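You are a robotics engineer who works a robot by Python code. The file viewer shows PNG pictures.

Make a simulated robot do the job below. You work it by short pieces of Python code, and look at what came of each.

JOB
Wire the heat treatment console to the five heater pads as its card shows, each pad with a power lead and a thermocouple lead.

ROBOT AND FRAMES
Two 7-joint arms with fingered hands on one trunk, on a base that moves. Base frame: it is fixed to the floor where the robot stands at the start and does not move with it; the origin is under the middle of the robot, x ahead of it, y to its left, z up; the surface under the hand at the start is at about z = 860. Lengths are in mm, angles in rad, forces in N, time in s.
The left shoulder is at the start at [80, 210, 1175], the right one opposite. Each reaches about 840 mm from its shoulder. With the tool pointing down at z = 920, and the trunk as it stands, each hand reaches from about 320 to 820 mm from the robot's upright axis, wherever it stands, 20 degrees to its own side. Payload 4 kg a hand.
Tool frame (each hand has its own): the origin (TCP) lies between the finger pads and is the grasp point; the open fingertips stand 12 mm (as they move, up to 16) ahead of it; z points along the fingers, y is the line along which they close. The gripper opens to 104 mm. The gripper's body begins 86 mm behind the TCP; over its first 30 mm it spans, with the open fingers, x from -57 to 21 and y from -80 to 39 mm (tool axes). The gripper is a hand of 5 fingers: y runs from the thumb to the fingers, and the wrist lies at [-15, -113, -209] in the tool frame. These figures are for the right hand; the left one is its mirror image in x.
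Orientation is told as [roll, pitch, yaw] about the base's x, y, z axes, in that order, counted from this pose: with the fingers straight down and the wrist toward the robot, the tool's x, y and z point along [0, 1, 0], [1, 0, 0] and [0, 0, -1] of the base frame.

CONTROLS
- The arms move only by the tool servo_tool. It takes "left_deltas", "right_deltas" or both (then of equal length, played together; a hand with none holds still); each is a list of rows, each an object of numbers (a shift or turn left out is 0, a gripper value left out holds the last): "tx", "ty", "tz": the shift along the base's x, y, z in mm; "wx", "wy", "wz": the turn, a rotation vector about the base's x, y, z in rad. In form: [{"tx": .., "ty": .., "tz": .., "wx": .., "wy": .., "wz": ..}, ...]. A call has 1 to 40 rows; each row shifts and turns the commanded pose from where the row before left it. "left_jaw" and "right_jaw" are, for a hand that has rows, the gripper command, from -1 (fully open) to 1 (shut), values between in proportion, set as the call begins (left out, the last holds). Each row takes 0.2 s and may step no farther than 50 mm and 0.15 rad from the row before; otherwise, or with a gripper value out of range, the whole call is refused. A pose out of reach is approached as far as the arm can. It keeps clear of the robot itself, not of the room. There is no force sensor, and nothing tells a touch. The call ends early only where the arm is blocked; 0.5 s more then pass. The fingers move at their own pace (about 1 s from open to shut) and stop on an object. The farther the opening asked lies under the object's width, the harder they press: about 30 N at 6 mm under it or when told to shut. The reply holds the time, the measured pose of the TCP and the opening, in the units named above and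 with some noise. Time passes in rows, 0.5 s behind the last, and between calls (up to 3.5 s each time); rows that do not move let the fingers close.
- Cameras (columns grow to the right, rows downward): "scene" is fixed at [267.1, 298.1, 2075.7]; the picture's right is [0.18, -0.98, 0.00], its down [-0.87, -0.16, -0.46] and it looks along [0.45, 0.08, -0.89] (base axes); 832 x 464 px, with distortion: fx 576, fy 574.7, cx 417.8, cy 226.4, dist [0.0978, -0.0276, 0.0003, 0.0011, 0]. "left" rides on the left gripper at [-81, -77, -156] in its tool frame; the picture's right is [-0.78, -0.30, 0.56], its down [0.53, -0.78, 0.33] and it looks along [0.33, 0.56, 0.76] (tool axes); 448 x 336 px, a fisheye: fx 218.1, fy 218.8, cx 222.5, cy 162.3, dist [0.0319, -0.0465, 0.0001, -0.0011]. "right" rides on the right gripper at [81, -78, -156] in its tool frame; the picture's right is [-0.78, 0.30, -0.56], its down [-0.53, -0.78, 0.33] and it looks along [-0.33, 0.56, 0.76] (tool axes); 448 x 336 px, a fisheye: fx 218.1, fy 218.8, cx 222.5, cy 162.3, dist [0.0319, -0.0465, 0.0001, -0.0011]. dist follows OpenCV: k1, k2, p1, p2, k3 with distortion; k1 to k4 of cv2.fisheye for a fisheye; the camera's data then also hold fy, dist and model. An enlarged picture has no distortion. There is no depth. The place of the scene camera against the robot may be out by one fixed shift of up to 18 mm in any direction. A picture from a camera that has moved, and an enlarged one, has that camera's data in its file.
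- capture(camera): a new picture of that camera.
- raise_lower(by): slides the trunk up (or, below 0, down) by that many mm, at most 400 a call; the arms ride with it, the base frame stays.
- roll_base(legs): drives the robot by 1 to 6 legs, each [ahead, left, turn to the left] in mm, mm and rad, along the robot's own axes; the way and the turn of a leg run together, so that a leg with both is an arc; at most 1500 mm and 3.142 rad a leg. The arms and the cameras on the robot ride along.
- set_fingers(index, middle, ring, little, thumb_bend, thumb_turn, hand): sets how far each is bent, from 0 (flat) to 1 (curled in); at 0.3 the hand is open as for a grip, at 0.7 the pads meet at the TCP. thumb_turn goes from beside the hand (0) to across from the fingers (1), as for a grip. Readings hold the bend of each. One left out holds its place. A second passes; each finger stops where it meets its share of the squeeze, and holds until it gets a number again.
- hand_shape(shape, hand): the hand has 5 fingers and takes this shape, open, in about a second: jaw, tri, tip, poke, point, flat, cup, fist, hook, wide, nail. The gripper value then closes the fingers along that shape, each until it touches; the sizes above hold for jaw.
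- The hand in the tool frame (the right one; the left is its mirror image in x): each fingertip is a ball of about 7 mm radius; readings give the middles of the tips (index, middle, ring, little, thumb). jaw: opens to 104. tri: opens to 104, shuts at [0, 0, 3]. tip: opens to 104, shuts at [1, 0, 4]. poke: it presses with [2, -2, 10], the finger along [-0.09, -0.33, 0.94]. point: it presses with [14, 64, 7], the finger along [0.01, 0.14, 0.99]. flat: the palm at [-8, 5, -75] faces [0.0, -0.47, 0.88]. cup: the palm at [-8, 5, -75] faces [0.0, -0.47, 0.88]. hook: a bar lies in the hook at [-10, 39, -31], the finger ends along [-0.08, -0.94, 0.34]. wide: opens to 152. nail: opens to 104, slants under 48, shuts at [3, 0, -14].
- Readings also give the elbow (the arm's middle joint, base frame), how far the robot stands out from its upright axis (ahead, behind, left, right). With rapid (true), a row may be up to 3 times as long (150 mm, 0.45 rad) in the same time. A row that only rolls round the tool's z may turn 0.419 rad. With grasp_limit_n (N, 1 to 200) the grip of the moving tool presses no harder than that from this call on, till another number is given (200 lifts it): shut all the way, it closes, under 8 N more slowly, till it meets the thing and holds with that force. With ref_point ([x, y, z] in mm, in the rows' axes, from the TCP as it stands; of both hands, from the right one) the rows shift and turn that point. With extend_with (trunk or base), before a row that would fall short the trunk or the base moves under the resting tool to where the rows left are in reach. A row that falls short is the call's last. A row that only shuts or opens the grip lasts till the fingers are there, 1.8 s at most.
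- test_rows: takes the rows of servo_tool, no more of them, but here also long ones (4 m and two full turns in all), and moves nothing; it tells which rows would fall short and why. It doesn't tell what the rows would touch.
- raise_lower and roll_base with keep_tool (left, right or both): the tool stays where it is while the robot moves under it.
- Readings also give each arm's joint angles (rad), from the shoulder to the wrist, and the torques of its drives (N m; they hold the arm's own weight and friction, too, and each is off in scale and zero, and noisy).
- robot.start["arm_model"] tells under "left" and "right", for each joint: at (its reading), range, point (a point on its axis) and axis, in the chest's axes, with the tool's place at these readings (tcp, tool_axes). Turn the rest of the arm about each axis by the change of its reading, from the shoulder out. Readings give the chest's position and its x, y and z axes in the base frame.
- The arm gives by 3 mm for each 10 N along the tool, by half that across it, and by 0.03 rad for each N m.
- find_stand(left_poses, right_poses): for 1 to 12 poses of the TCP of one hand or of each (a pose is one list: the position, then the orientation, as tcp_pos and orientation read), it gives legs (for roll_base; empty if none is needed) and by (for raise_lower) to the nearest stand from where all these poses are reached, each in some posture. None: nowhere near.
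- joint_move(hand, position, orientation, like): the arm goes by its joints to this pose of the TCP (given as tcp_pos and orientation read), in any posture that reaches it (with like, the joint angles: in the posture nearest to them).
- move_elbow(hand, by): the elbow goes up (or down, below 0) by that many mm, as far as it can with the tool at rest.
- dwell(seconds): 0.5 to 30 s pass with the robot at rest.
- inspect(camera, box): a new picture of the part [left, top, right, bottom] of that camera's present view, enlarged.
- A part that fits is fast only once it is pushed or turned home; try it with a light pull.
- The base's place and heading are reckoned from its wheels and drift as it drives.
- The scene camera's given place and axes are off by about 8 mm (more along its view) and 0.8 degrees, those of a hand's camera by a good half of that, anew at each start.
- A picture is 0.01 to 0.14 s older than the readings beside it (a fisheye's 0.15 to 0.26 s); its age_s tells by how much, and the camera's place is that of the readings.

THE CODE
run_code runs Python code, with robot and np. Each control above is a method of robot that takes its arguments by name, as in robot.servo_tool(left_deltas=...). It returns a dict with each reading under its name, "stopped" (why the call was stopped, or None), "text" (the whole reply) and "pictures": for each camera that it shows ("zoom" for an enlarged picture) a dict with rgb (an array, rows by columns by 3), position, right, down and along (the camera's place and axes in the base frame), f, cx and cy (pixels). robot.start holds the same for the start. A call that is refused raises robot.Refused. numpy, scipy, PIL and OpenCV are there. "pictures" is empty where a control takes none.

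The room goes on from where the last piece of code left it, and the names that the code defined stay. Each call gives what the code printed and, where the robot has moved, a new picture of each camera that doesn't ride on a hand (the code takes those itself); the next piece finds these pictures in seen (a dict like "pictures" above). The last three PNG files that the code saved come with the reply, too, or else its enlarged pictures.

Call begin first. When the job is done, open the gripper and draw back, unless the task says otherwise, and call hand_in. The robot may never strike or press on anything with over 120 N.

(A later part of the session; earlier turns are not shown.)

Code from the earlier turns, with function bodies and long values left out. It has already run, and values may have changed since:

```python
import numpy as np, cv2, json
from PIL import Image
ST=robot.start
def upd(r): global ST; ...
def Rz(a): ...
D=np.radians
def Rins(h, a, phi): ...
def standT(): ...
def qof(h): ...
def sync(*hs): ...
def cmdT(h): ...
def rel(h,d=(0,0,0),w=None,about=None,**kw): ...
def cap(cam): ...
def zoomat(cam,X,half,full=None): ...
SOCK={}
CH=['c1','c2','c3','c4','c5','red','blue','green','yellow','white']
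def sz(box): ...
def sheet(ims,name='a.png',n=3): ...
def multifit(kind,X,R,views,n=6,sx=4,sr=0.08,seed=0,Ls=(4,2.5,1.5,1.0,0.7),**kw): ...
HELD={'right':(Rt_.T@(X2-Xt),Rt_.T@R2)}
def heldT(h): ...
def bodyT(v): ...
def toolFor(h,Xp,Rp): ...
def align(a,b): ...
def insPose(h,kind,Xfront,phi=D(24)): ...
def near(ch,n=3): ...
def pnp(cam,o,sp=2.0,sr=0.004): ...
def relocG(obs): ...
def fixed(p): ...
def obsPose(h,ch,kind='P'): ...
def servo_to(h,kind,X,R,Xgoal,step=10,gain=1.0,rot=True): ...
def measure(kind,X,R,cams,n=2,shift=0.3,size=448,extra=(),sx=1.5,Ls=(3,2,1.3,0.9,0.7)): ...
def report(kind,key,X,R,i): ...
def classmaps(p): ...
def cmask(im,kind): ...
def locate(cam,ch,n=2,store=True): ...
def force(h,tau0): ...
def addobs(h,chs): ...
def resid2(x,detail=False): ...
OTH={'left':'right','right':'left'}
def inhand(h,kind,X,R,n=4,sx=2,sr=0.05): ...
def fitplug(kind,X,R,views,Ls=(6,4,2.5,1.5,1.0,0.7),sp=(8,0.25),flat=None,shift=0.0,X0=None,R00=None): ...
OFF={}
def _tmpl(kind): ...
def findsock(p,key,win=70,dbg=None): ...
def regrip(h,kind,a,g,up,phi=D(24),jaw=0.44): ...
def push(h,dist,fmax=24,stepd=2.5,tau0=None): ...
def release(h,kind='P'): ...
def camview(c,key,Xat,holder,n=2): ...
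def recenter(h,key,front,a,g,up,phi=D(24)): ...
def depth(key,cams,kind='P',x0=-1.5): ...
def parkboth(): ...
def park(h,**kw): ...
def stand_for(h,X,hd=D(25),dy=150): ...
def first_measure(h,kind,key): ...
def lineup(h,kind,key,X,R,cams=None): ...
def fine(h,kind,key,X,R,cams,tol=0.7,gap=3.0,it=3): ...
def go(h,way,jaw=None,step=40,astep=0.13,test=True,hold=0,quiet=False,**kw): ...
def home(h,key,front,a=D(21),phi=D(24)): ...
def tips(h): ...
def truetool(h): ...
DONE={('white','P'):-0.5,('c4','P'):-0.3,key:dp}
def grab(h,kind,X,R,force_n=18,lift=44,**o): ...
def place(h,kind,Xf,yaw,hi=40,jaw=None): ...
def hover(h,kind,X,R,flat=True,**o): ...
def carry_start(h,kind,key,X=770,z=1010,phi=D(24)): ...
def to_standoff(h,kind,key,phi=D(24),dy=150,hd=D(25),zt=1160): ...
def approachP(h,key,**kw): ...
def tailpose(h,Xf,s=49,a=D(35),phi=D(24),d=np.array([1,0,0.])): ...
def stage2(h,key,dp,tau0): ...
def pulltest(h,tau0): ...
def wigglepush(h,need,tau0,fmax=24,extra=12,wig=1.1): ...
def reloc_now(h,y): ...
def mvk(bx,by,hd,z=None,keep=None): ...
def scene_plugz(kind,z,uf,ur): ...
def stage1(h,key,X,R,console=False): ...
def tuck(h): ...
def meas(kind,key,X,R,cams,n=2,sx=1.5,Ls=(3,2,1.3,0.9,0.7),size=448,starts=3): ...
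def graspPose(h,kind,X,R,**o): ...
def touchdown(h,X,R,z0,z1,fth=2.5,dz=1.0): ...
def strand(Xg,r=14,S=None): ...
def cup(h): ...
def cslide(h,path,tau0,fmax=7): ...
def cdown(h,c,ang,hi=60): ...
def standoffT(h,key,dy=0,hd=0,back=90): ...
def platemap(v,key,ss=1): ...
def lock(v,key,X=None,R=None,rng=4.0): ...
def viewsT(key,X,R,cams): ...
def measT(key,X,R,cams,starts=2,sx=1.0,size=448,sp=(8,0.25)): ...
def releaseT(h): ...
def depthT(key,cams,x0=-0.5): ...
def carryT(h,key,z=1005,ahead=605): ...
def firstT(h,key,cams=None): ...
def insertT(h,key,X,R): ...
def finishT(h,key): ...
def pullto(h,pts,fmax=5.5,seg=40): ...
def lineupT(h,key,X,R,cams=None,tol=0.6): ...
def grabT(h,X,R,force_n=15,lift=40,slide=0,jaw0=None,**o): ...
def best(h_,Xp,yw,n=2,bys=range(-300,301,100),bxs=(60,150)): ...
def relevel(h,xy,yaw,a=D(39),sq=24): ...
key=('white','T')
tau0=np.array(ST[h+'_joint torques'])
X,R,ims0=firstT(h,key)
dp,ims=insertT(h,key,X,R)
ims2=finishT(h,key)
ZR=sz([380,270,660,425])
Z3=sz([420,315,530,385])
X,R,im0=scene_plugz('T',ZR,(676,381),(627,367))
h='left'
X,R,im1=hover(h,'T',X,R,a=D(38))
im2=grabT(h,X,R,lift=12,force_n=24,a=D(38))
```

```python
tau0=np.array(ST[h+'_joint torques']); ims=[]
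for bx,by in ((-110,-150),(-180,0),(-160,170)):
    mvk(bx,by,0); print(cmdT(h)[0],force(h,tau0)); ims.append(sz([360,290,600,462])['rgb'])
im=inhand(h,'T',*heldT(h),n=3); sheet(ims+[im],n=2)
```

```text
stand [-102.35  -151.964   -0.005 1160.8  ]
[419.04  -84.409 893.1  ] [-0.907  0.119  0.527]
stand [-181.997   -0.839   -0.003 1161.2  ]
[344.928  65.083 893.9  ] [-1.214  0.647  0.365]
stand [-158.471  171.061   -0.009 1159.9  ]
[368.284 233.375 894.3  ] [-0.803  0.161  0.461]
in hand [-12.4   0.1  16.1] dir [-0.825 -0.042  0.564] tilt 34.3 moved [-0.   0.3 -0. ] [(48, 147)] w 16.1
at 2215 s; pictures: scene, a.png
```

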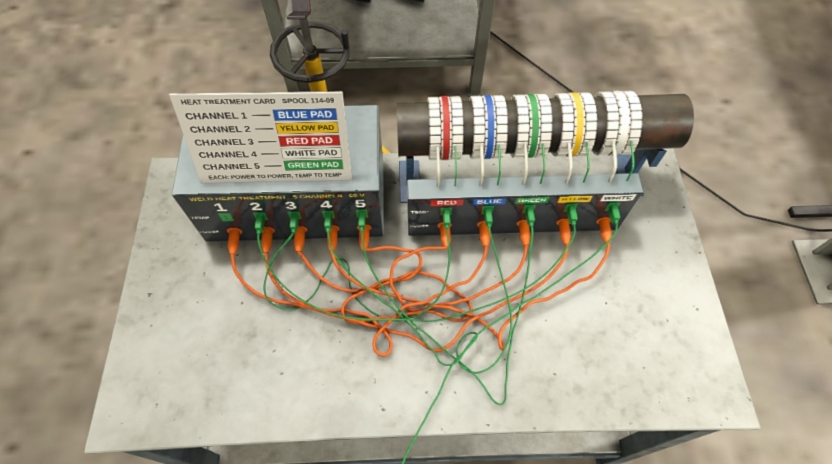

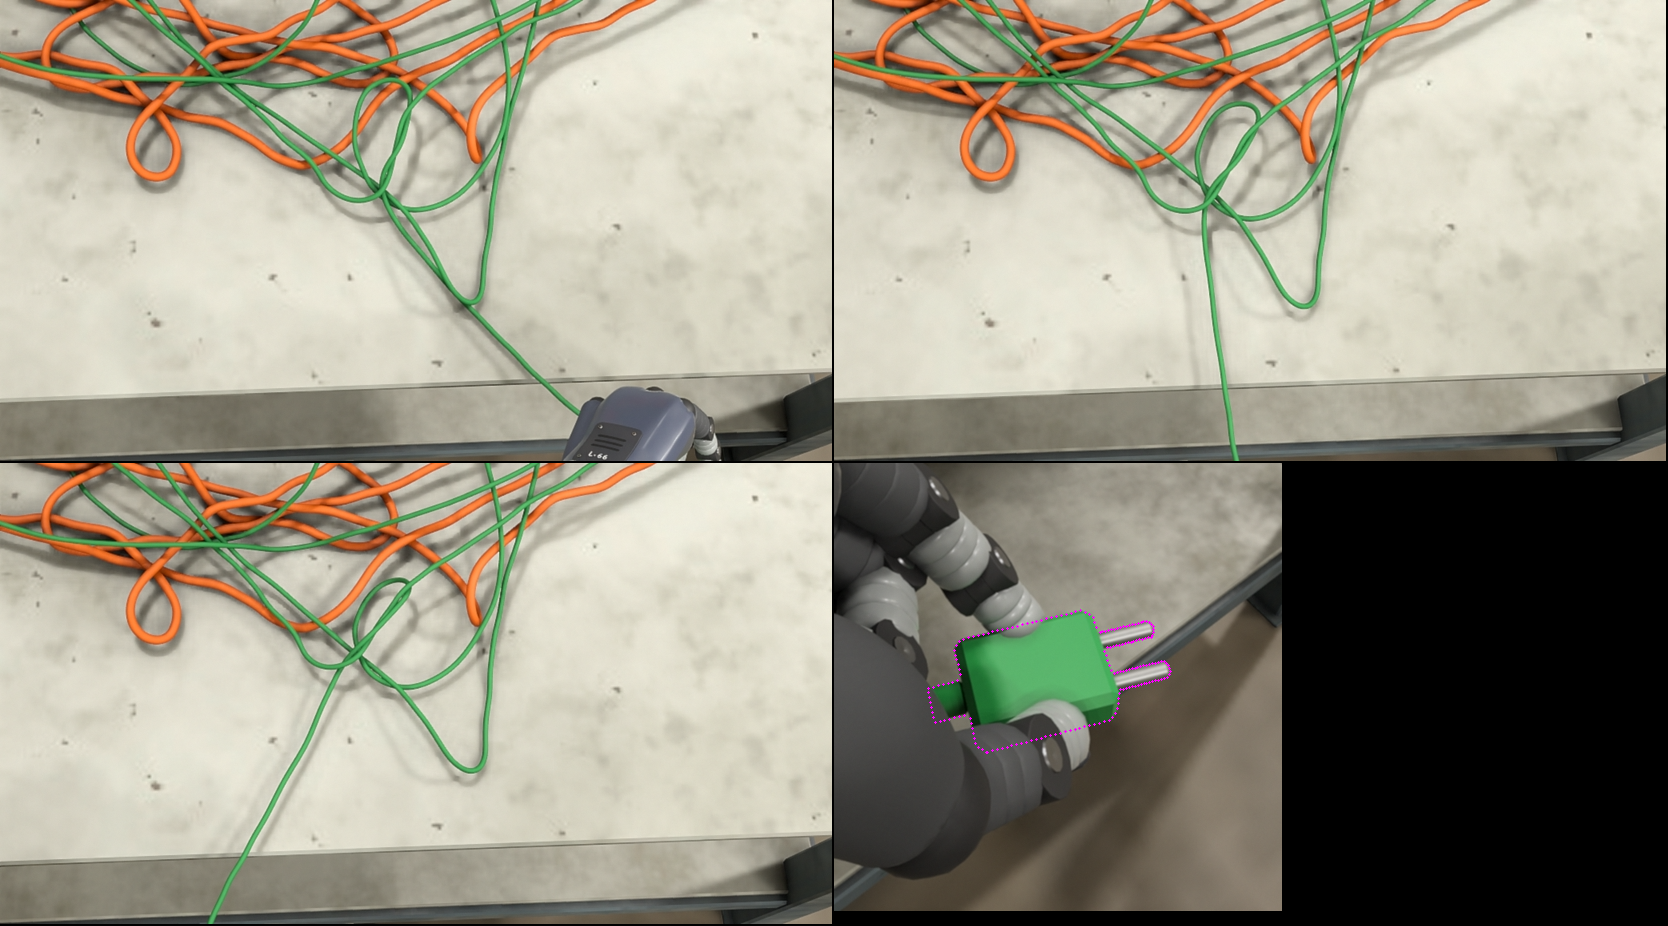

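```python
key=('c1','T')
go(h,[([420,225,990],None)],step=15); Xi,Ri=insPose(h,'T',SOCK[key]); go(h,[([445,200,1010],Ri)],step=15,astep=0.09); print(qof(h)); inhand(h,'T',*heldT(h),n=3)
tau0=np.array(ST[h+'_joint torques']); ims=[]
for bx,by in ((-40,340),(50,430),(100,500)):
    mvk(bx,by,0); F=force(h,tau0); print(cmdT(h)[0],F); ims.append(sz([300,240,600,420])['rgb'])
    if np.linalg.norm(F[:2])>3.5: break
im=inhand(h,'T',*heldT(h),n=3); sheet(ims+[im],n=2)
```

```text
[ 0.316  0.791 -0.511  1.574  0.915 -1.484  2.686]
in hand [-12.4   0.3  16.3] dir [-0.827 -0.036  0.561] tilt 34.1 moved [ 0.1 -0.2 -0.2] [(40, 149)] w 16.1
stand [ -40.876  345.062   -0.011 1160.6  ]
[ 563.674  371.468 1012.   ] [ 0.725 -0.922 -0.023]
stand [  52.771  427.094    0.005 1159.8  ]
[ 654.752  461.602 1011.9  ] [ 1.772 -1.327 -0.079]
stand [  98.384  497.365   -0.004 1160.7  ]
[ 702.31   533.636 1012.   ] [ 1.053 -1.085  0.419]
in hand [-14.    0.9  14.9] dir [-0.908 -0.014  0.418] tilt 24.7 moved [ 0.5  2.1 -0.6] [(67, 150)] w 16.1
at 2231 s; pictures: scene, a.png
```

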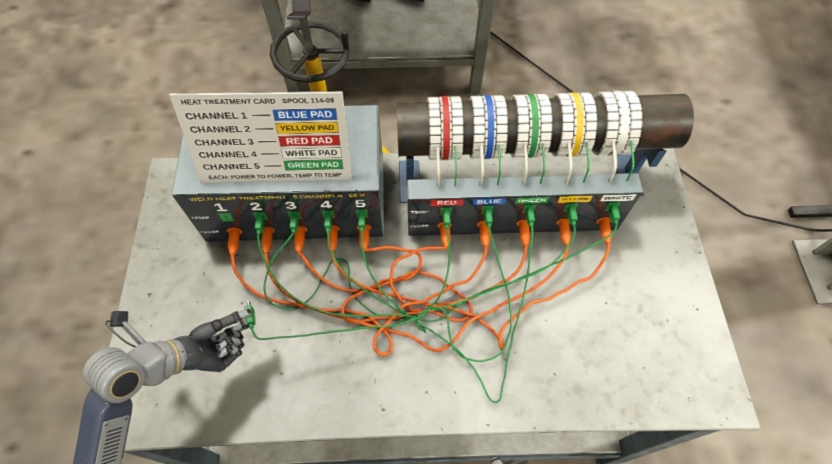

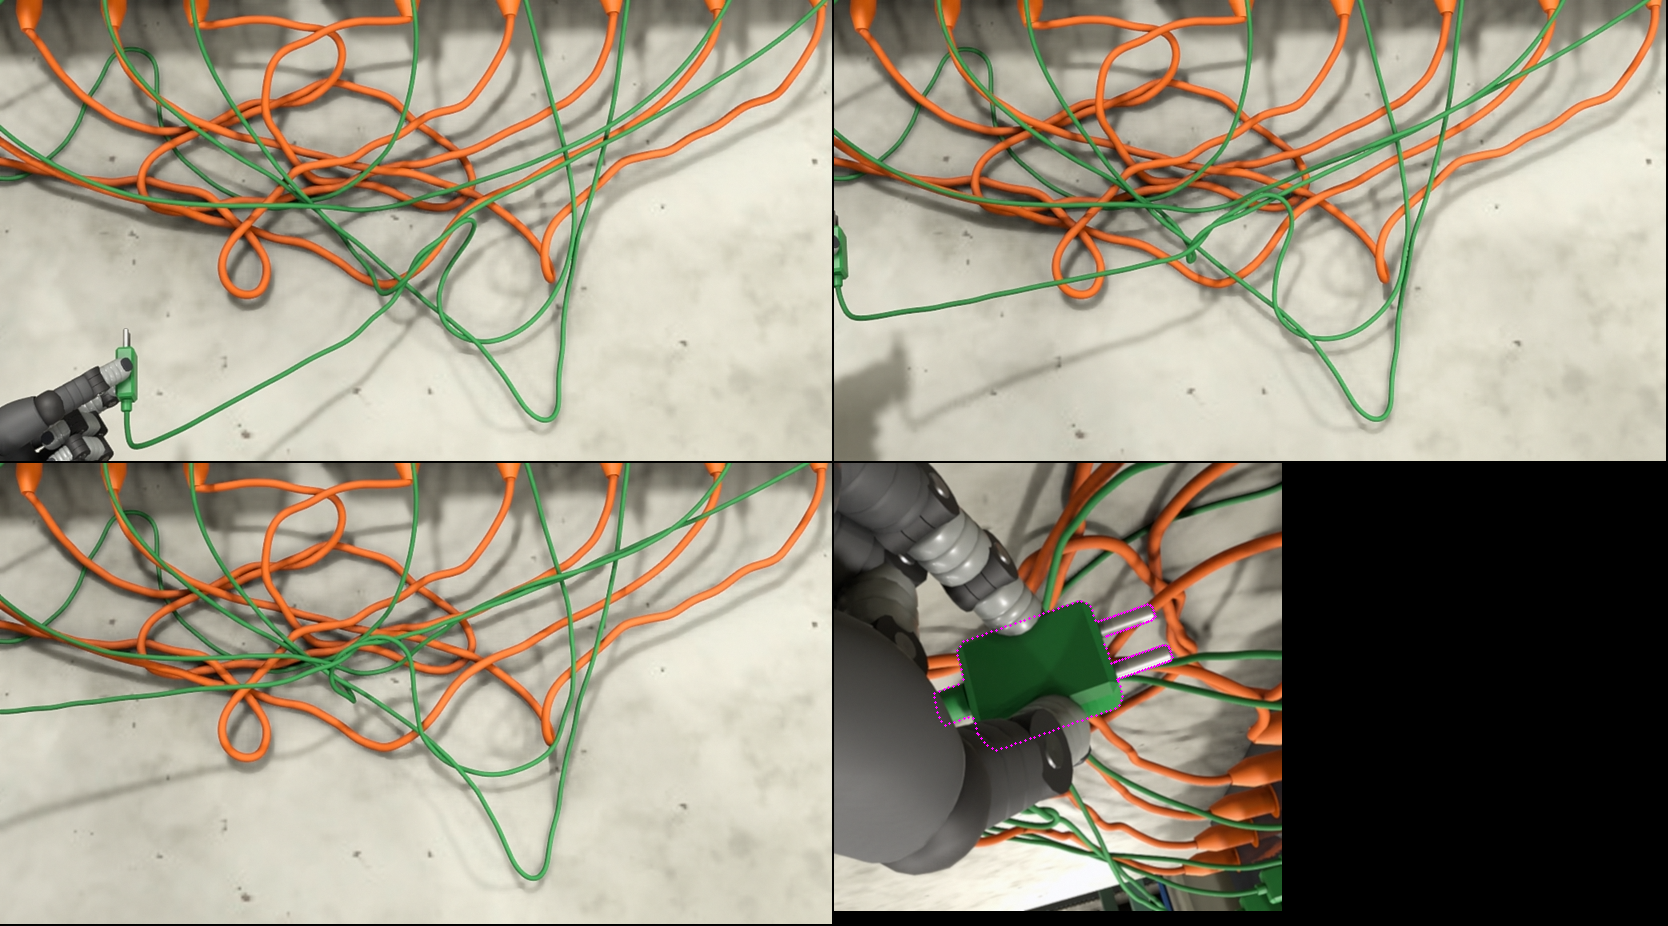

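```python
a=sz([385,295,475,345]); Image.fromarray(a['rgb']).save('a.png')
z=zoomat('right',[690,230,920],110); 
if z is not None: Image.fromarray(cv2.resize(z['rgb'],None,fx=1.5,fy=1.5)).save('b.png')
z=zoomat('left',[690,230,920],90); 
if z is not None: Image.fromarray(cv2.resize(z['rgb'],None,fx=1.5,fy=1.5)).save('c.png')
```

```text
at 2235 s; pictures: a.png, b.png, c.png
```

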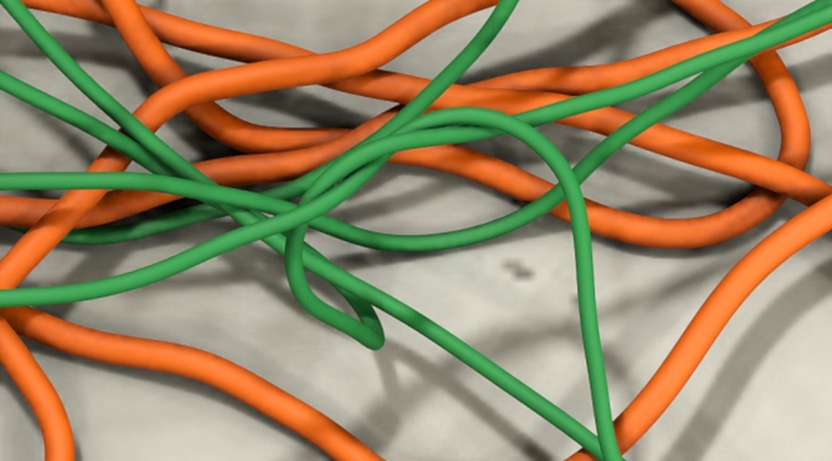

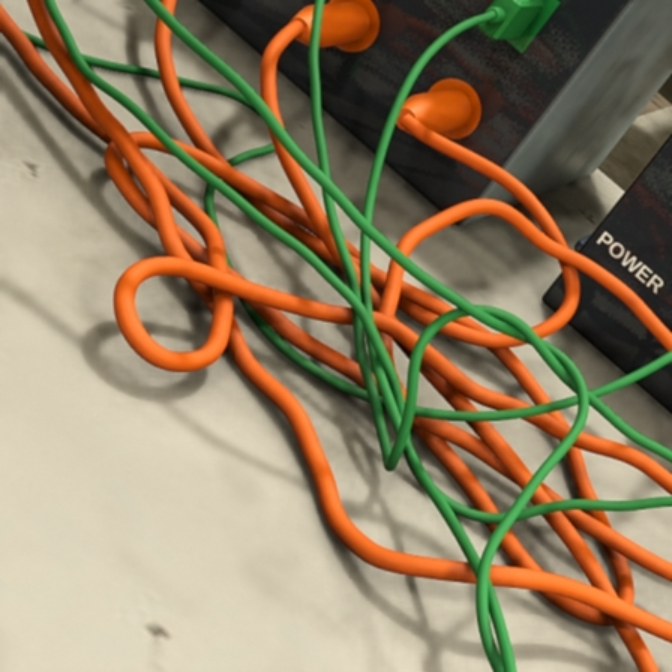

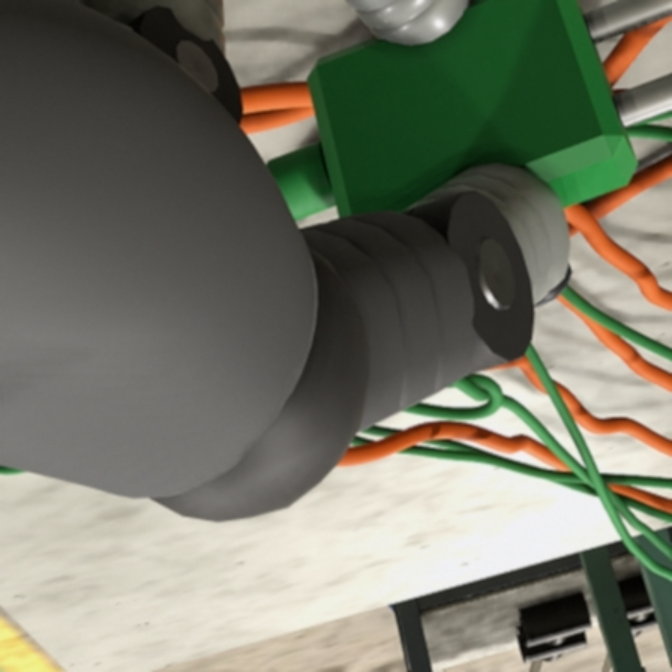

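```python
Rg=Rz(D(5))@Rins(h,D(28),0)
go(h,[([705,535,1000],Rz(D(0))@Rins(h,D(28),D(45))),([710,540,985],Rg)],step=12,astep=0.09); print(qof(h))
ok=pullto(h,[[730,630,975]],fmax=4,seg=25); a=sz([200,240,560,420])['rgb']
if ok: ok=pullto(h,[[745,700,965]],fmax=4,seg=25)
b=sz([200,240,560,420])['rgb']; im=inhand(h,'T',*heldT(h),n=4); sheet([a,b,im],n=2); print(qof(h))
```

```text
[-0.129  1.534 -1.487  0.939  0.785 -2.014  2.712]
pulled [[1.0, -1.0, 1.0], [-1.0, 0.0, -0.0], [0.0, 0.0, -1.0], [-0.0, -0.0, 1.0]]
pulled [[1.0, 0.0, -2.0], [-1.0, -0.0, 1.0], [0.0, 0.0, 1.0]]
in hand [-15.4   1.4  13.7] dir [-0.95   0.063  0.307] tilt 17.9 moved [0.6 0.6 1.8] [(42, 150)] w 14.6
[ 0.305  1.501 -1.52   1.152  0.735 -1.847  2.555]
at 2250 s; pictures: scene, a.png
```

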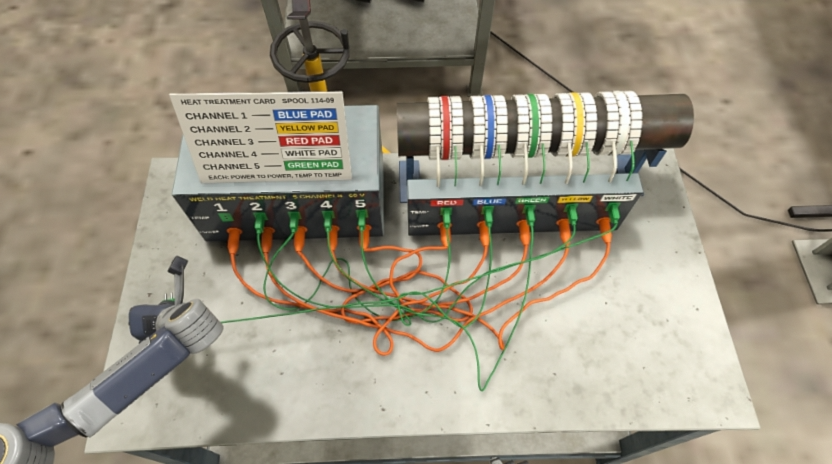

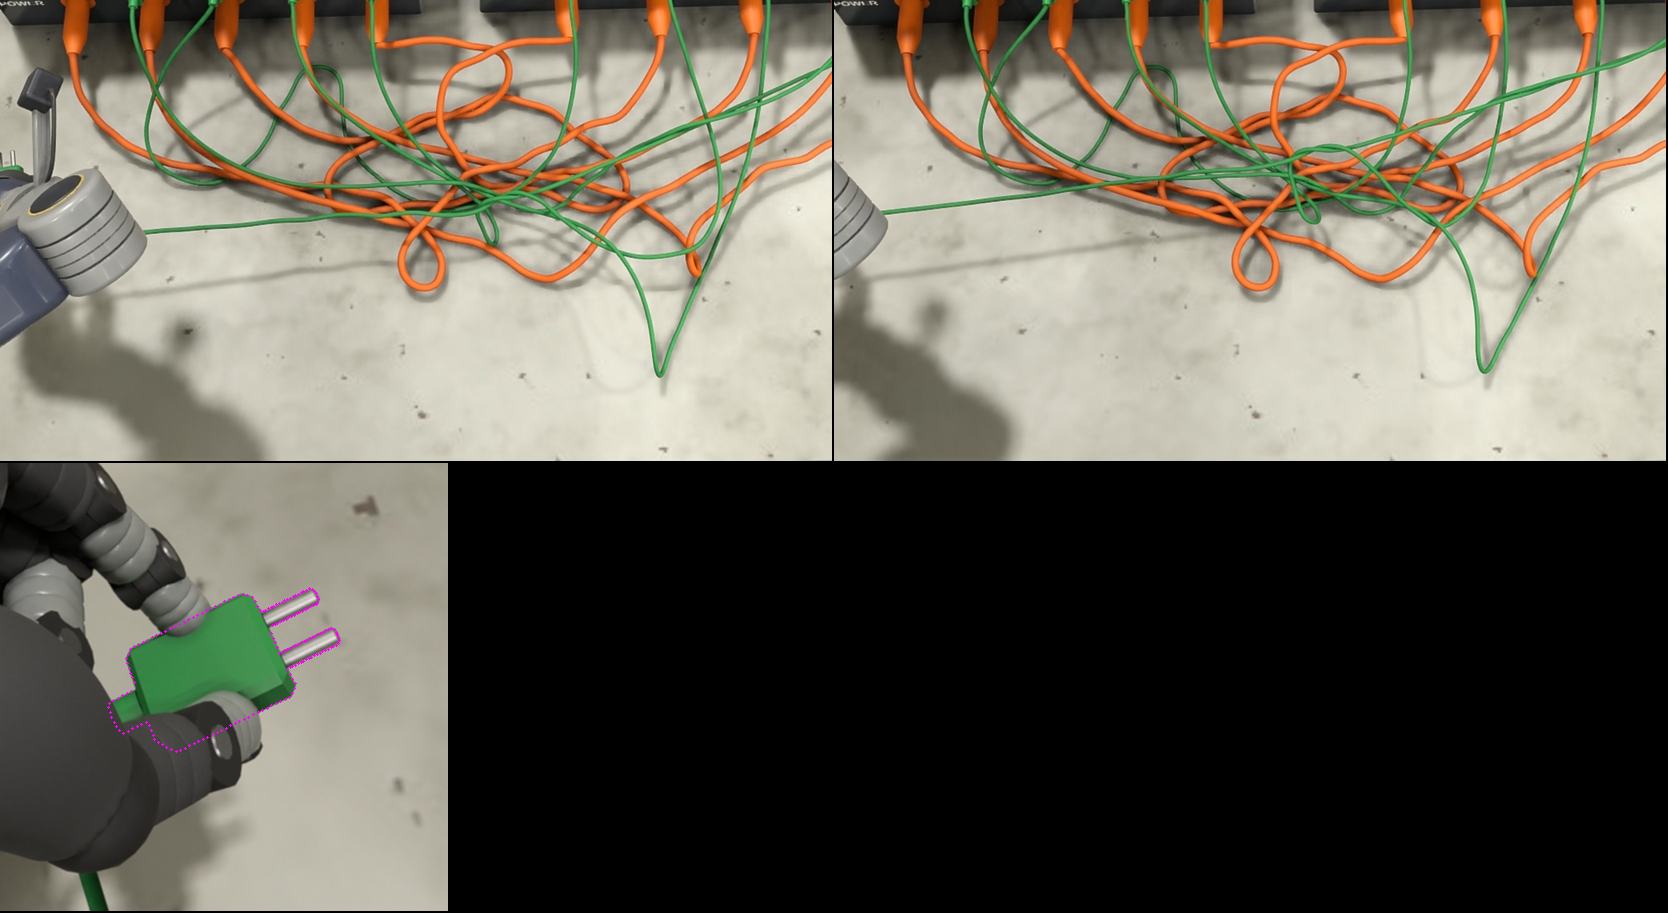

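```python
im=relevel(h,(715,650),D(0),a=D(41)); print(qof(h),HELD[h][1].round(2)); z2=zoomat('scene',[720,600,890],150); sheet([im,z2['rgb']],n=2)
```

```text
down to 9.8 [ 0.966  0.689 -2.846]
in hand [-11.6   0.6  17.5] dir [-0.776  0.034  0.63 ] tilt 39.0 moved [ 0.2  0.6 -2.3] [(41, 143)] w 16.9
pinch [-17.3  -1.7   4. ]
[ 0.3    1.328 -1.698  1.382  0.503 -1.777  2.916] [[-0.78  0.05 -0.63]
 [ 0.03  1.    0.04]
 [ 0.63  0.01 -0.78]]
at 2260 s; pictures: scene, a.png
```

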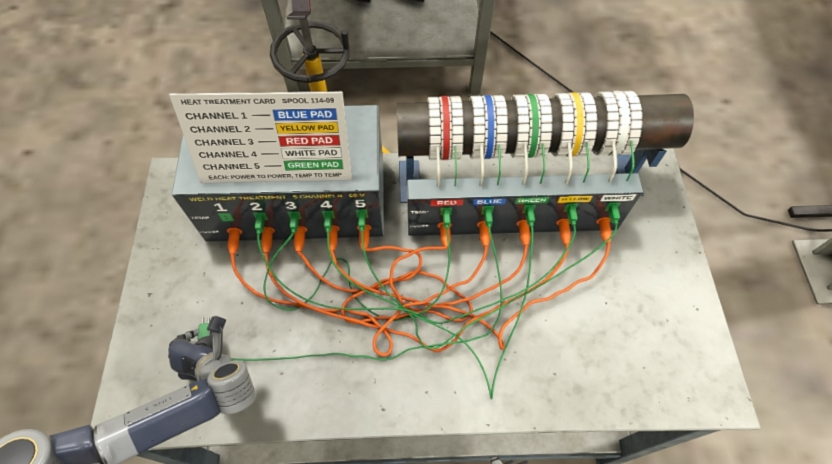

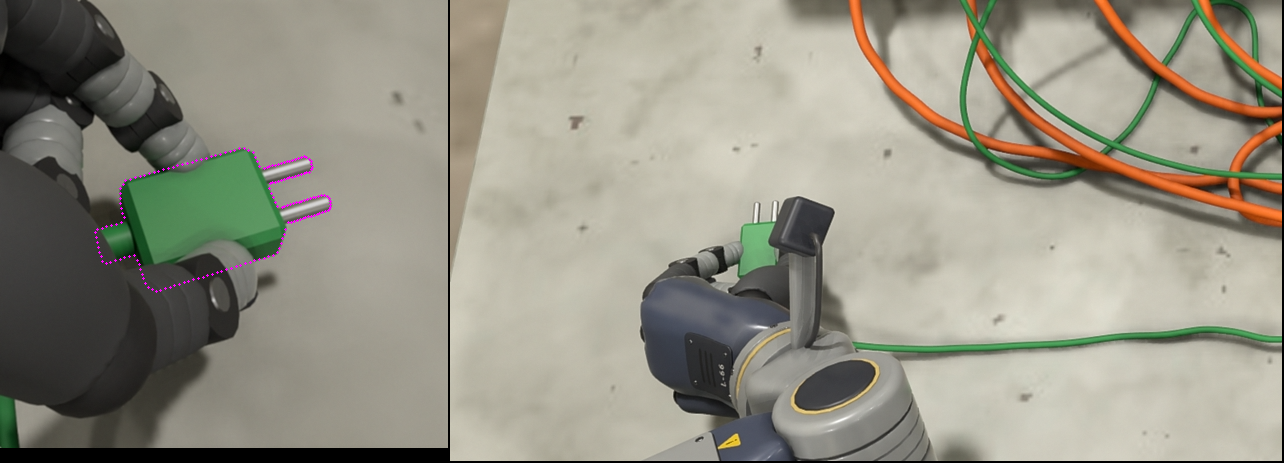

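```python
Xi,Ri=insPose(h,'T',SOCK[key]); _,Rc=cmdT(h)
go(h,[([700,650,990],Rz(D(-10))@Rc)],step=15); print(qof(h))
go(h,[([700,640,1060],Ri)],step=15,astep=0.1); print(qof(h)); inhand(h,'T',*heldT(h),n=3); a=sz([200,240,560,420])['rgb']
mvk(160,615,0,1160,keep='left'); print(cmdT(h)[0],qof(h)); inhand(h,'T',*heldT(h),n=3)
standoffT(h,key); X,R,ims0=firstT(h,key); sheet(ims0); Image.fromarray(a).save('b.png')
```

```text
[ 0.431  1.51  -1.581  1.632  0.606 -1.817  2.733]
[ 0.819  1.026 -0.89   1.637  1.293 -1.323  2.716]
in hand [-12.4   0.5  16.7] dir [-0.849  0.018  0.527] tilt 31.8 moved [0.2 1.1 0.2] [(49, 147)] w 16.0
stand [ 159.53   614.617   -0.006 1160.4  ]
[ 699.981  635.199 1060.9  ] [ 0.466  0.822 -0.74   1.913  0.892 -1.484  3.014]
in hand [-14.   -0.5  14.7] dir [-0.917 -0.027  0.397] tilt 23.4 moved [-0.1  2.5  1.1] [(47, 150)] w 16.0
q [ 0.312  0.981 -0.637  1.098  1.271 -1.297  2.311]
reloc [-0.012  9.361 -5.414] [2] cost 0.2
in hand [-14.1  -0.4  14.5] dir [-0.921 -0.024  0.388] tilt 22.8 moved [-0.   0.2 -0.1] [(48, 151)] w 16.0
tip-socket [-84.91  14.82  12.25] front [-98.91  14.8   12.37] yaw/pitch [ 0.1 -0.5] roll 2.5 [(54, 150), (81, 136), (56, 111)] sd [0.23 0.26 0.33] sh 0.42
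   sig [('left', 0.5), ('right', 0.5), ('scene', 0.25)]
pinch in plug frame [-17.2  -0.4   4.2]
at 2280 s; pictures: scene, a.png, b.png
```

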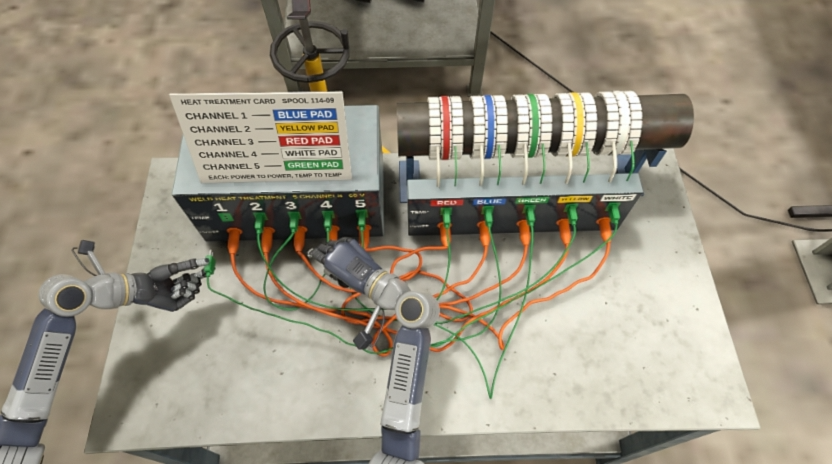

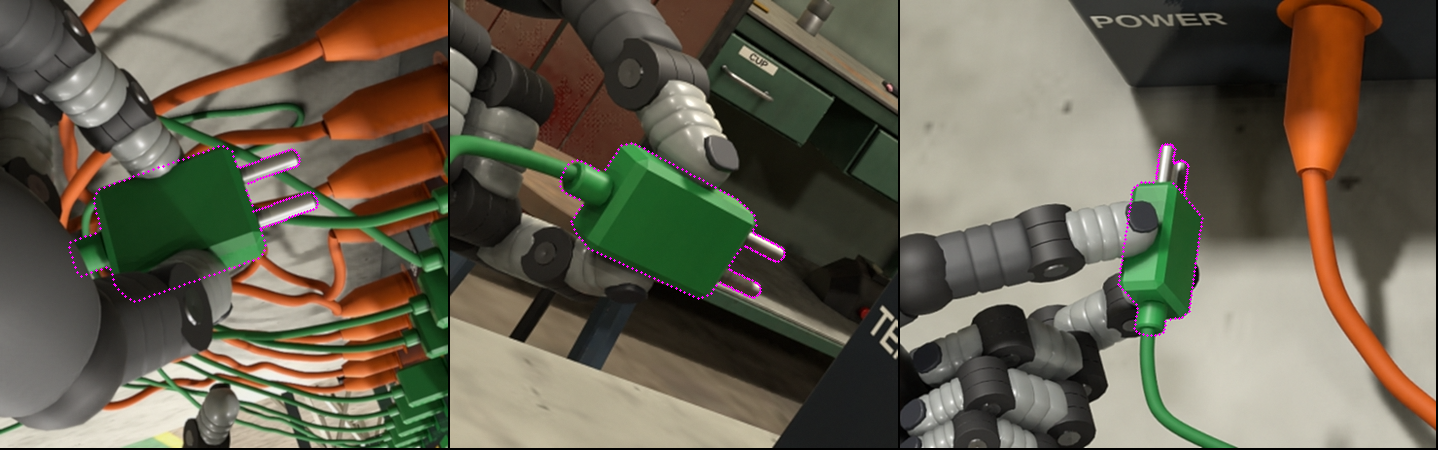

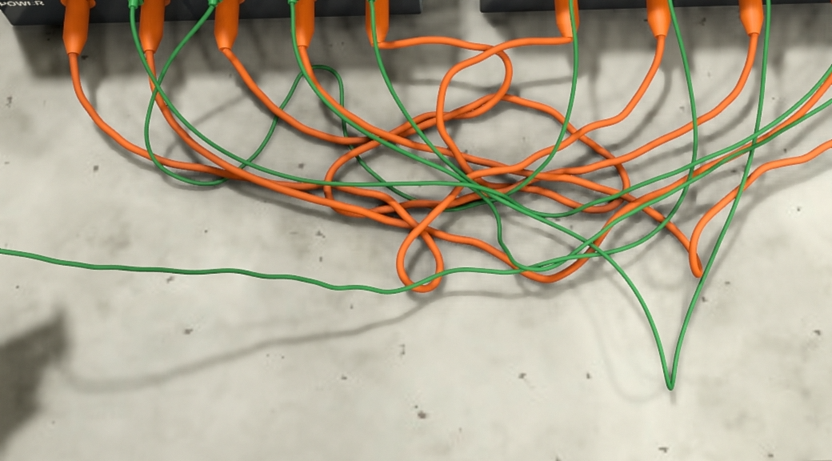

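```python
cams=[h,OTH[h],'scene']; tau0=np.array(ST[h+'_joint torques'])
X,R=servo_to(h,'T',X,R,SOCK[key]+[-14-30,0,1.5],step=12); X,R,ims=meas('T',key,X,R,cams,n=3); print('F',force(h,tau0))
c=cap(h)['position']; print('camera at full depth',c+SOCK[key]-X); _,Rc=cmdT(h); print('tilt',np.degrees(np.arcsin(Rc[:,2]@R[:,0])))
X,R=servo_to(h,'T',X,R,SOCK[key]+[-14-6,0,0.4],step=8); X,R,ims=measT(key,X,R,cams); print('F',force(h,tau0))
_,Rc=cmdT(h); print('tilt',np.degrees(np.arcsin(Rc[:,2]@R[:,0])))
z=zoomat('scene',SOCK[key]+[-30,70,20],130); sheet(ims+[z['rgb']])
```

```text
tip-socket [-29.67   1.98   0.85] front [-43.66   1.61   1.35] yaw/pitch [ 1.5 -2. ] roll 1.8 [(72, 149), (62, 119), (75, 105)] sd [0.32 0.29 0.43] sh 0.3
   sig [('left', 1.2), ('right', 0.5), ('scene', 0.25)]
F [ 0.589 -0.296  1.255]
camera at full depth [ 929.275  806.739 1056.029]
tilt 22.457335710904214
tip-socket [-6.44 -0.29  0.87] front [-20.44  -0.48   0.67] yaw/pitch [0.8 0.8] roll -0.8 [(53, 149), (51, 118), (53, 103)] sd [0.16 0.16 0.16] sh 0.43
   lock [('left', 0.3, ([0.1, 0.3], 0.16)), ('right', 0.15, ([-0.2, 0.9], 0.09)), ('scene', 0.15, ([0.7, 0.0], 0.11))] sh [[-0.1, -0.4], [0.2, -0.1], [-0.0, 0.1]]
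F [-0.823  0.378  2.613]
tilt 21.641738179166335
at 2283 s; pictures: scene, a.png
```

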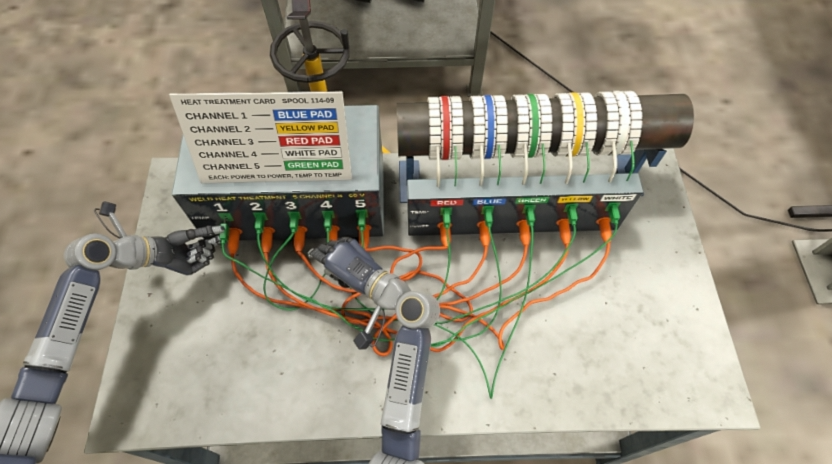

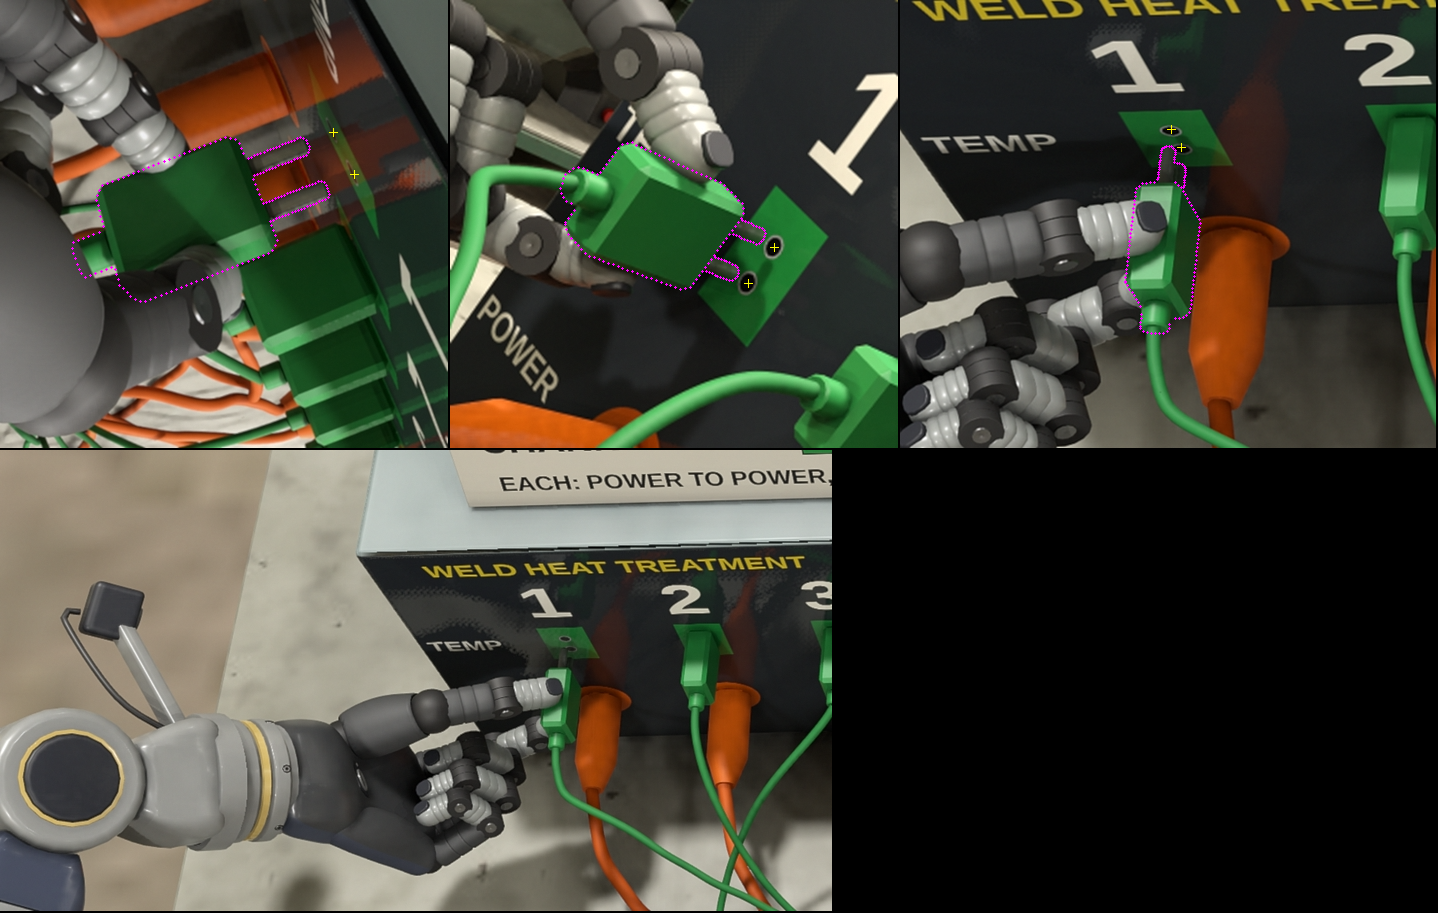

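```python
for k in range(3):
    e=(X+R[:,0]*14-SOCK[key]); ang=np.degrees(max(np.hypot(R[1,0],R[2,0]),abs(R[1,1])))
    if np.linalg.norm(e[1:])<0.6 and ang<1.6 and e[0]>-5: break
    X,R=servo_to(h,'T',X,R,X+[min(2,-2.5-e[0]),-e[1]*0.6,-e[2]*0.6],step=3,rot=False); X,R,ims=measT(key,X,R,['right','scene'])
dp,ims=insertT(h,key,X,R); sheet(ims)
```

```text
tip-socket [-4.16  0.23  0.81] front [-18.15  -0.08   0.42] yaw/pitch [1.3 1.6] roll -1.1 [(44, 118), (50, 103)] sd [0.2  0.2  0.22] sh 0.17
   lock [('right', 0.15, ([0.0, -0.2], 0.09)), ('scene', 0.15, ([0.2, -0.4], 0.11))] sh [[0.2, 0.1], [-0.1, 0.2]]
tip-socket [-2.78  0.76  0.11] front [-16.76   0.37  -0.34] yaw/pitch [1.6 1.9] roll -1.5 [(45, 117), (55, 103)] sd [0.21 0.2  0.21] sh 0.14
   lock [('right', 0.15, ([0.6, 0.3], 0.08)), ('scene', 0.15, ([-0.1, -0.3], 0.1))] sh [[-0.1, -0.1], [0.1, -0.1]]
tip-socket [-2.12  0.93 -1.19] front [-16.1    0.34  -1.02] yaw/pitch [ 2.4 -0.7] roll -0.9 [(39, 118), (56, 101)] sd [0.2  0.2  0.21] sh 0.01
   lock [('right', 0.15, ([0.2, 0.3], 0.09)), ('scene', 0.15, ([0.0, -0.4], 0.1))] sh [[0.0, -0.0], [0.0, 0.0]]
push 2.0:1.6/-0N 4.0:3.9/-0N 6.0:5.7/2N 8.0:5.8/4N 8.1:5.9/3N F [ 3.3 -0.3 -0.1] w 14.9
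tip-socket [4.64 0.11 0.16] front [-9.33 -0.26 -0.54] yaw/pitch [1.5 2.9] roll -0.3 [(33, 149), (38, 117), (52, 103)] sd [0.21 0.2  0.22] sh 0.6
   lock [('left', 2.0, None), ('right', 0.15, ([0.4, 1.0], 0.07)), ('scene', 0.15, ([0.8, -0.4], 0.09))] sh [[0.6, -0.5], [0.0, -0.0], [-0.0, 0.0]]
push 2.0:2.9/5N 4.0:4.0/7N 6.0:4.5/11N F [11.1 -2.8 -0.9] w 14.2
tip-socket [ 7.62  0.13 -0.06] front [-6.36 -0.35 -0.5 ] yaw/pitch [1.9 1.8] roll 0.0 [(37, 117), (55, 103)] sd [0.21 0.2  0.31] sh 0.04
   lock [('right', 0.15, ([0.3, 0.6], 0.07)), ('scene', 0.15, ([0.1, -0.7], 0.09))] sh [[0.0, 0.0], [-0.0, 0.0]]
push 1.5:0.1/9N 3.0:0.0/9N 4.5:0.3/12N 6.0:0.5/14N 7.5:0.4/13N 9.0:0.4/13N 10.5:0.8/15N 12.0:2.4/11N 12.4:2.4/11N F [10.5 -1.7  0. ] w 14.3
[[0.3, 14.8, 3.2], [7.4, -3.0, -59.0], [-0.6, -15.8, 2.9]]
tip-socket [11.69  0.13 -0.35] front [-2.3   0.14  0.18] yaw/pitch [-0.1 -2.2] roll 0.3 [(42, 118), (48, 104)] sd [0.21 0.2  0.29] sh 0.05
   lock [('right', 0.15, ([0.2, 0.7], 0.09)), ('scene', 0.15, ([0.4, -0.4], 0.1))] sh [[0.0, 0.0], [-0.0, 0.0]]
push 1.5:-0.5/12N 3.0:1.8/14N 4.5:2.1/22N F [21.8 -4.5 -0.4] w 14.4
[[0.1, 14.8, 3.7], [7.4, -3.0, -59.0], [-0.3, -15.7, 3.4]]
tip-socket [14.    0.18 -0.11] front [-0.    0.16 -0.01] yaw/pitch [ 0.1 -0.4] roll 0.2 [(43, 118), (49, 106)] sd [0.21 0.2  0.26] sh 0.06
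   lock [('right', 0.15, ([0.7, 0.6], 0.11)), ('scene', 0.15, ([0.5, -1.0], 0.1))] sh [[0.0, 0.0], [-0.0, 0.1]]
at 2301 s; pictures: scene, a.png
```

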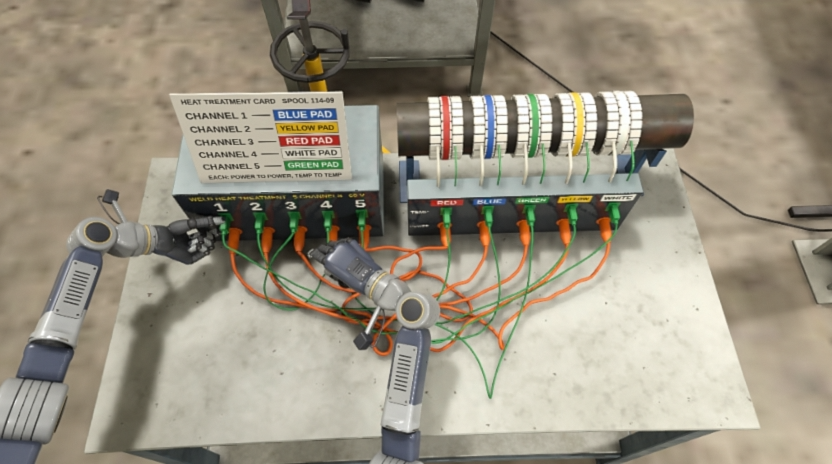

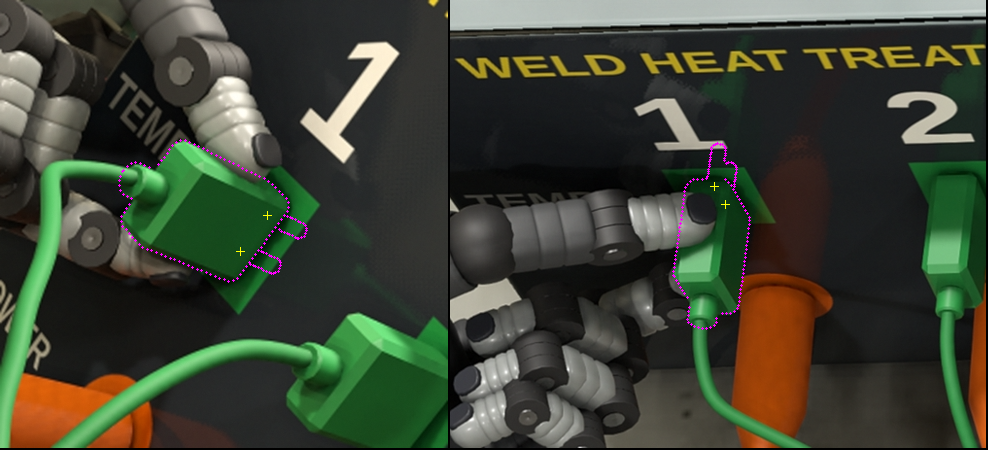

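```python
ims2=finishT(h,key); sheet(ims2,'b.png')
for hh in ('left','right'):
    X_,_=cmdT(hh); go(hh,[([min(X_[0],780),X_[1],1070],None)],step=20)
    try: tuck(hh)
    except RuntimeError as e: print(hh,str(e)[:120])
print(DONE)
```

```text
pull 5.0/5N 8.6/-6N
tracking error left [-8.81   1.757 -0.088]
tracking error left [-10.644   1.368  -0.288]
tracking error left [-8.664  2.16   1.512]
tip-socket [13.51 -0.05 -0.38] front [-0.48 -0.06  0.17] yaw/pitch [ 0.  -2.2] roll 0.2 [(19, 146), (42, 117), (55, 104)] sd [0.2  0.19 0.21] sh 0.12
   lock [('left', 2.0, ([1.9, -4.1], 0.36)), ('right', 0.15, ([0.0, 0.4], 0.05)), ('scene', 0.15, ([0.4, -0.2], 0.07))] sh [[-0.1, -0.1], [0.1, -0.0], [-0.1, 0.0]]
tracking error left [-8.015  0.389  0.7  ]
tracking error left [-7.631  2.084  3.2  ]
{('white', 'P'): -0.5, ('c4', 'P'): -0.3, ('c1', 'P'): np.float64(-0.6248744107469975), ('blue', 'P'): np.float64(-0.5766464036230445), ('green', 'P'): np.float64(-0.24567259406751418), ('c5', 'P'): np.float64(0.3979010111951311), ('c3', 'P'): np.float64(-0.1104637190203448), ('red', 'P'): np.float64(-0.5176409415133776), ('c2', 'P'): np.float64(-0.10707558498063463), ('yellow', 'P'): np.float64(-0.0340293460559451), ('green', 'T'): np.float64(-0.7189579467057001), ('blue', 'T'): np.float64(-0.7917857642903527), ('red', 'T'): np.float64(-0.492258013642072), ('c4', 'T'): np.float64(-0.43537024871773156), ('c3', 'T'): np.float64(-0.48486595070642124), ('c5', 'T'): np.float64(-0.3615678315858304), ('c2', 'T'): np.float64(-0.44255848248906204), ('yellow', 'T'): np.float64(-0.4527773551434393), ('white', 'T'): np.float64(-0.19918044512667166), ('c1', 'T'): np.float64(-0.4761868008380361)}
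at 2319 s; pictures: scene, b.png
```

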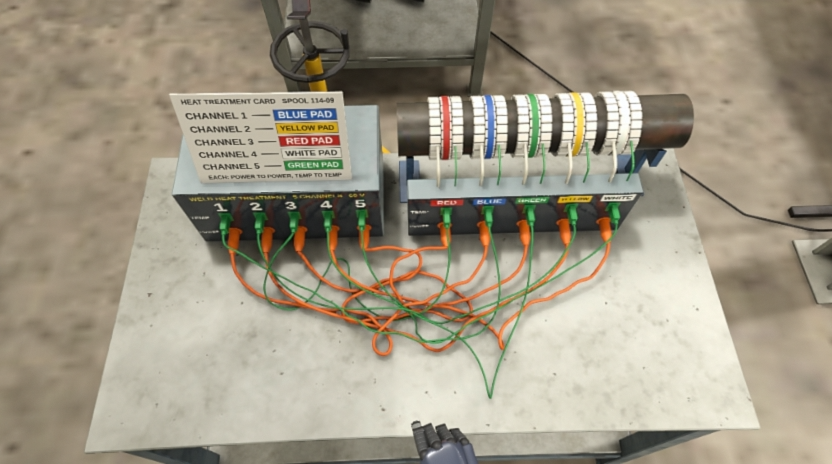

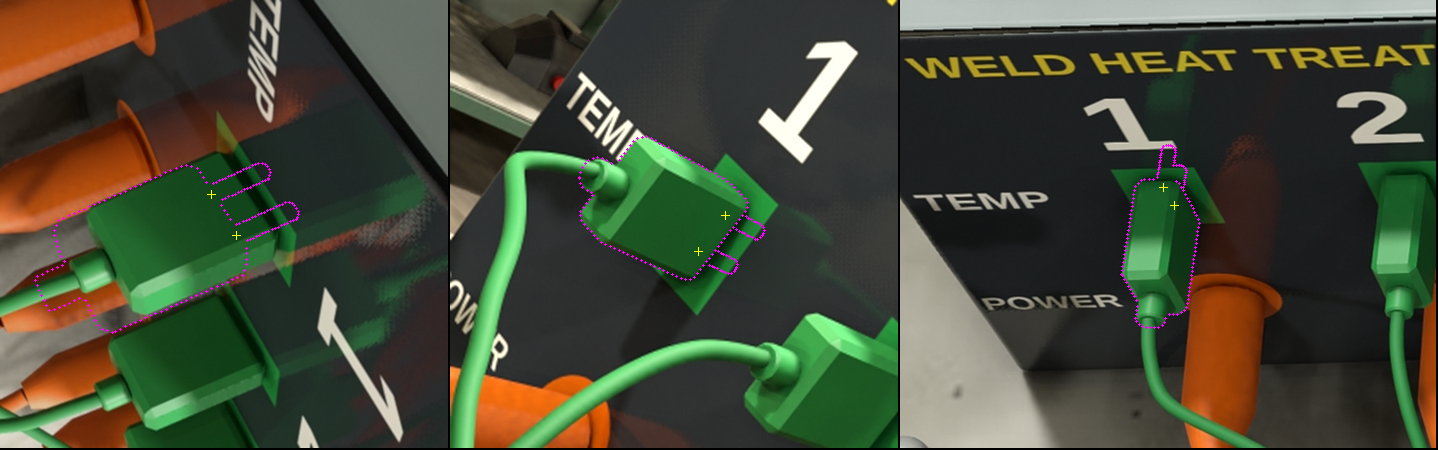

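```python
sync()
for hh in ('left','right'): rel(hh,jaw=-1.0,hold=3,test=False)
upd(robot.dwell(seconds=10)); sync(); OFF.clear()
import io,contextlib
res={}; ims=[]
for ch in CH:
    with contextlib.redirect_stdout(io.StringIO()):
        dP,_=depth((ch,'P'),['scene'])
        try: dT,im=depthT((ch,'T'),['scene'])
        except RuntimeError: dT,im=np.nan,[np.zeros((448,537,3),np.uint8)]
    res[ch]=(round(float(dP),1),round(float(dT),1)); ims.append(cv2.resize(im[0],None,fx=0.55,fy=0.55))
print(res); sheet(ims,'a.png',n=5)
sheet([sz([160,85,400,260])['rgb'],sz([395,85,665,260])['rgb']],'b.png',n=1)
Image.fromarray(sz([210,215,630,405])['rgb']).resize((1664,922),Image.BICUBIC).save('c.png')
```

```text
{'c1': (-0.5, -0.5), 'c2': (-0.4, -0.8), 'c3': (-0.4, -0.1), 'c4': (-0.2, -0.3), 'c5': (0.4, -0.2), 'red': (0.1, -0.9), 'blue': (0.2, -0.4), 'green': (-0.5, -0.3), 'yellow': (-0.1, -0.7), 'white': (0.4, -0.8)}
at 2362 s; pictures: scene, a.png, b.png, c.png
```

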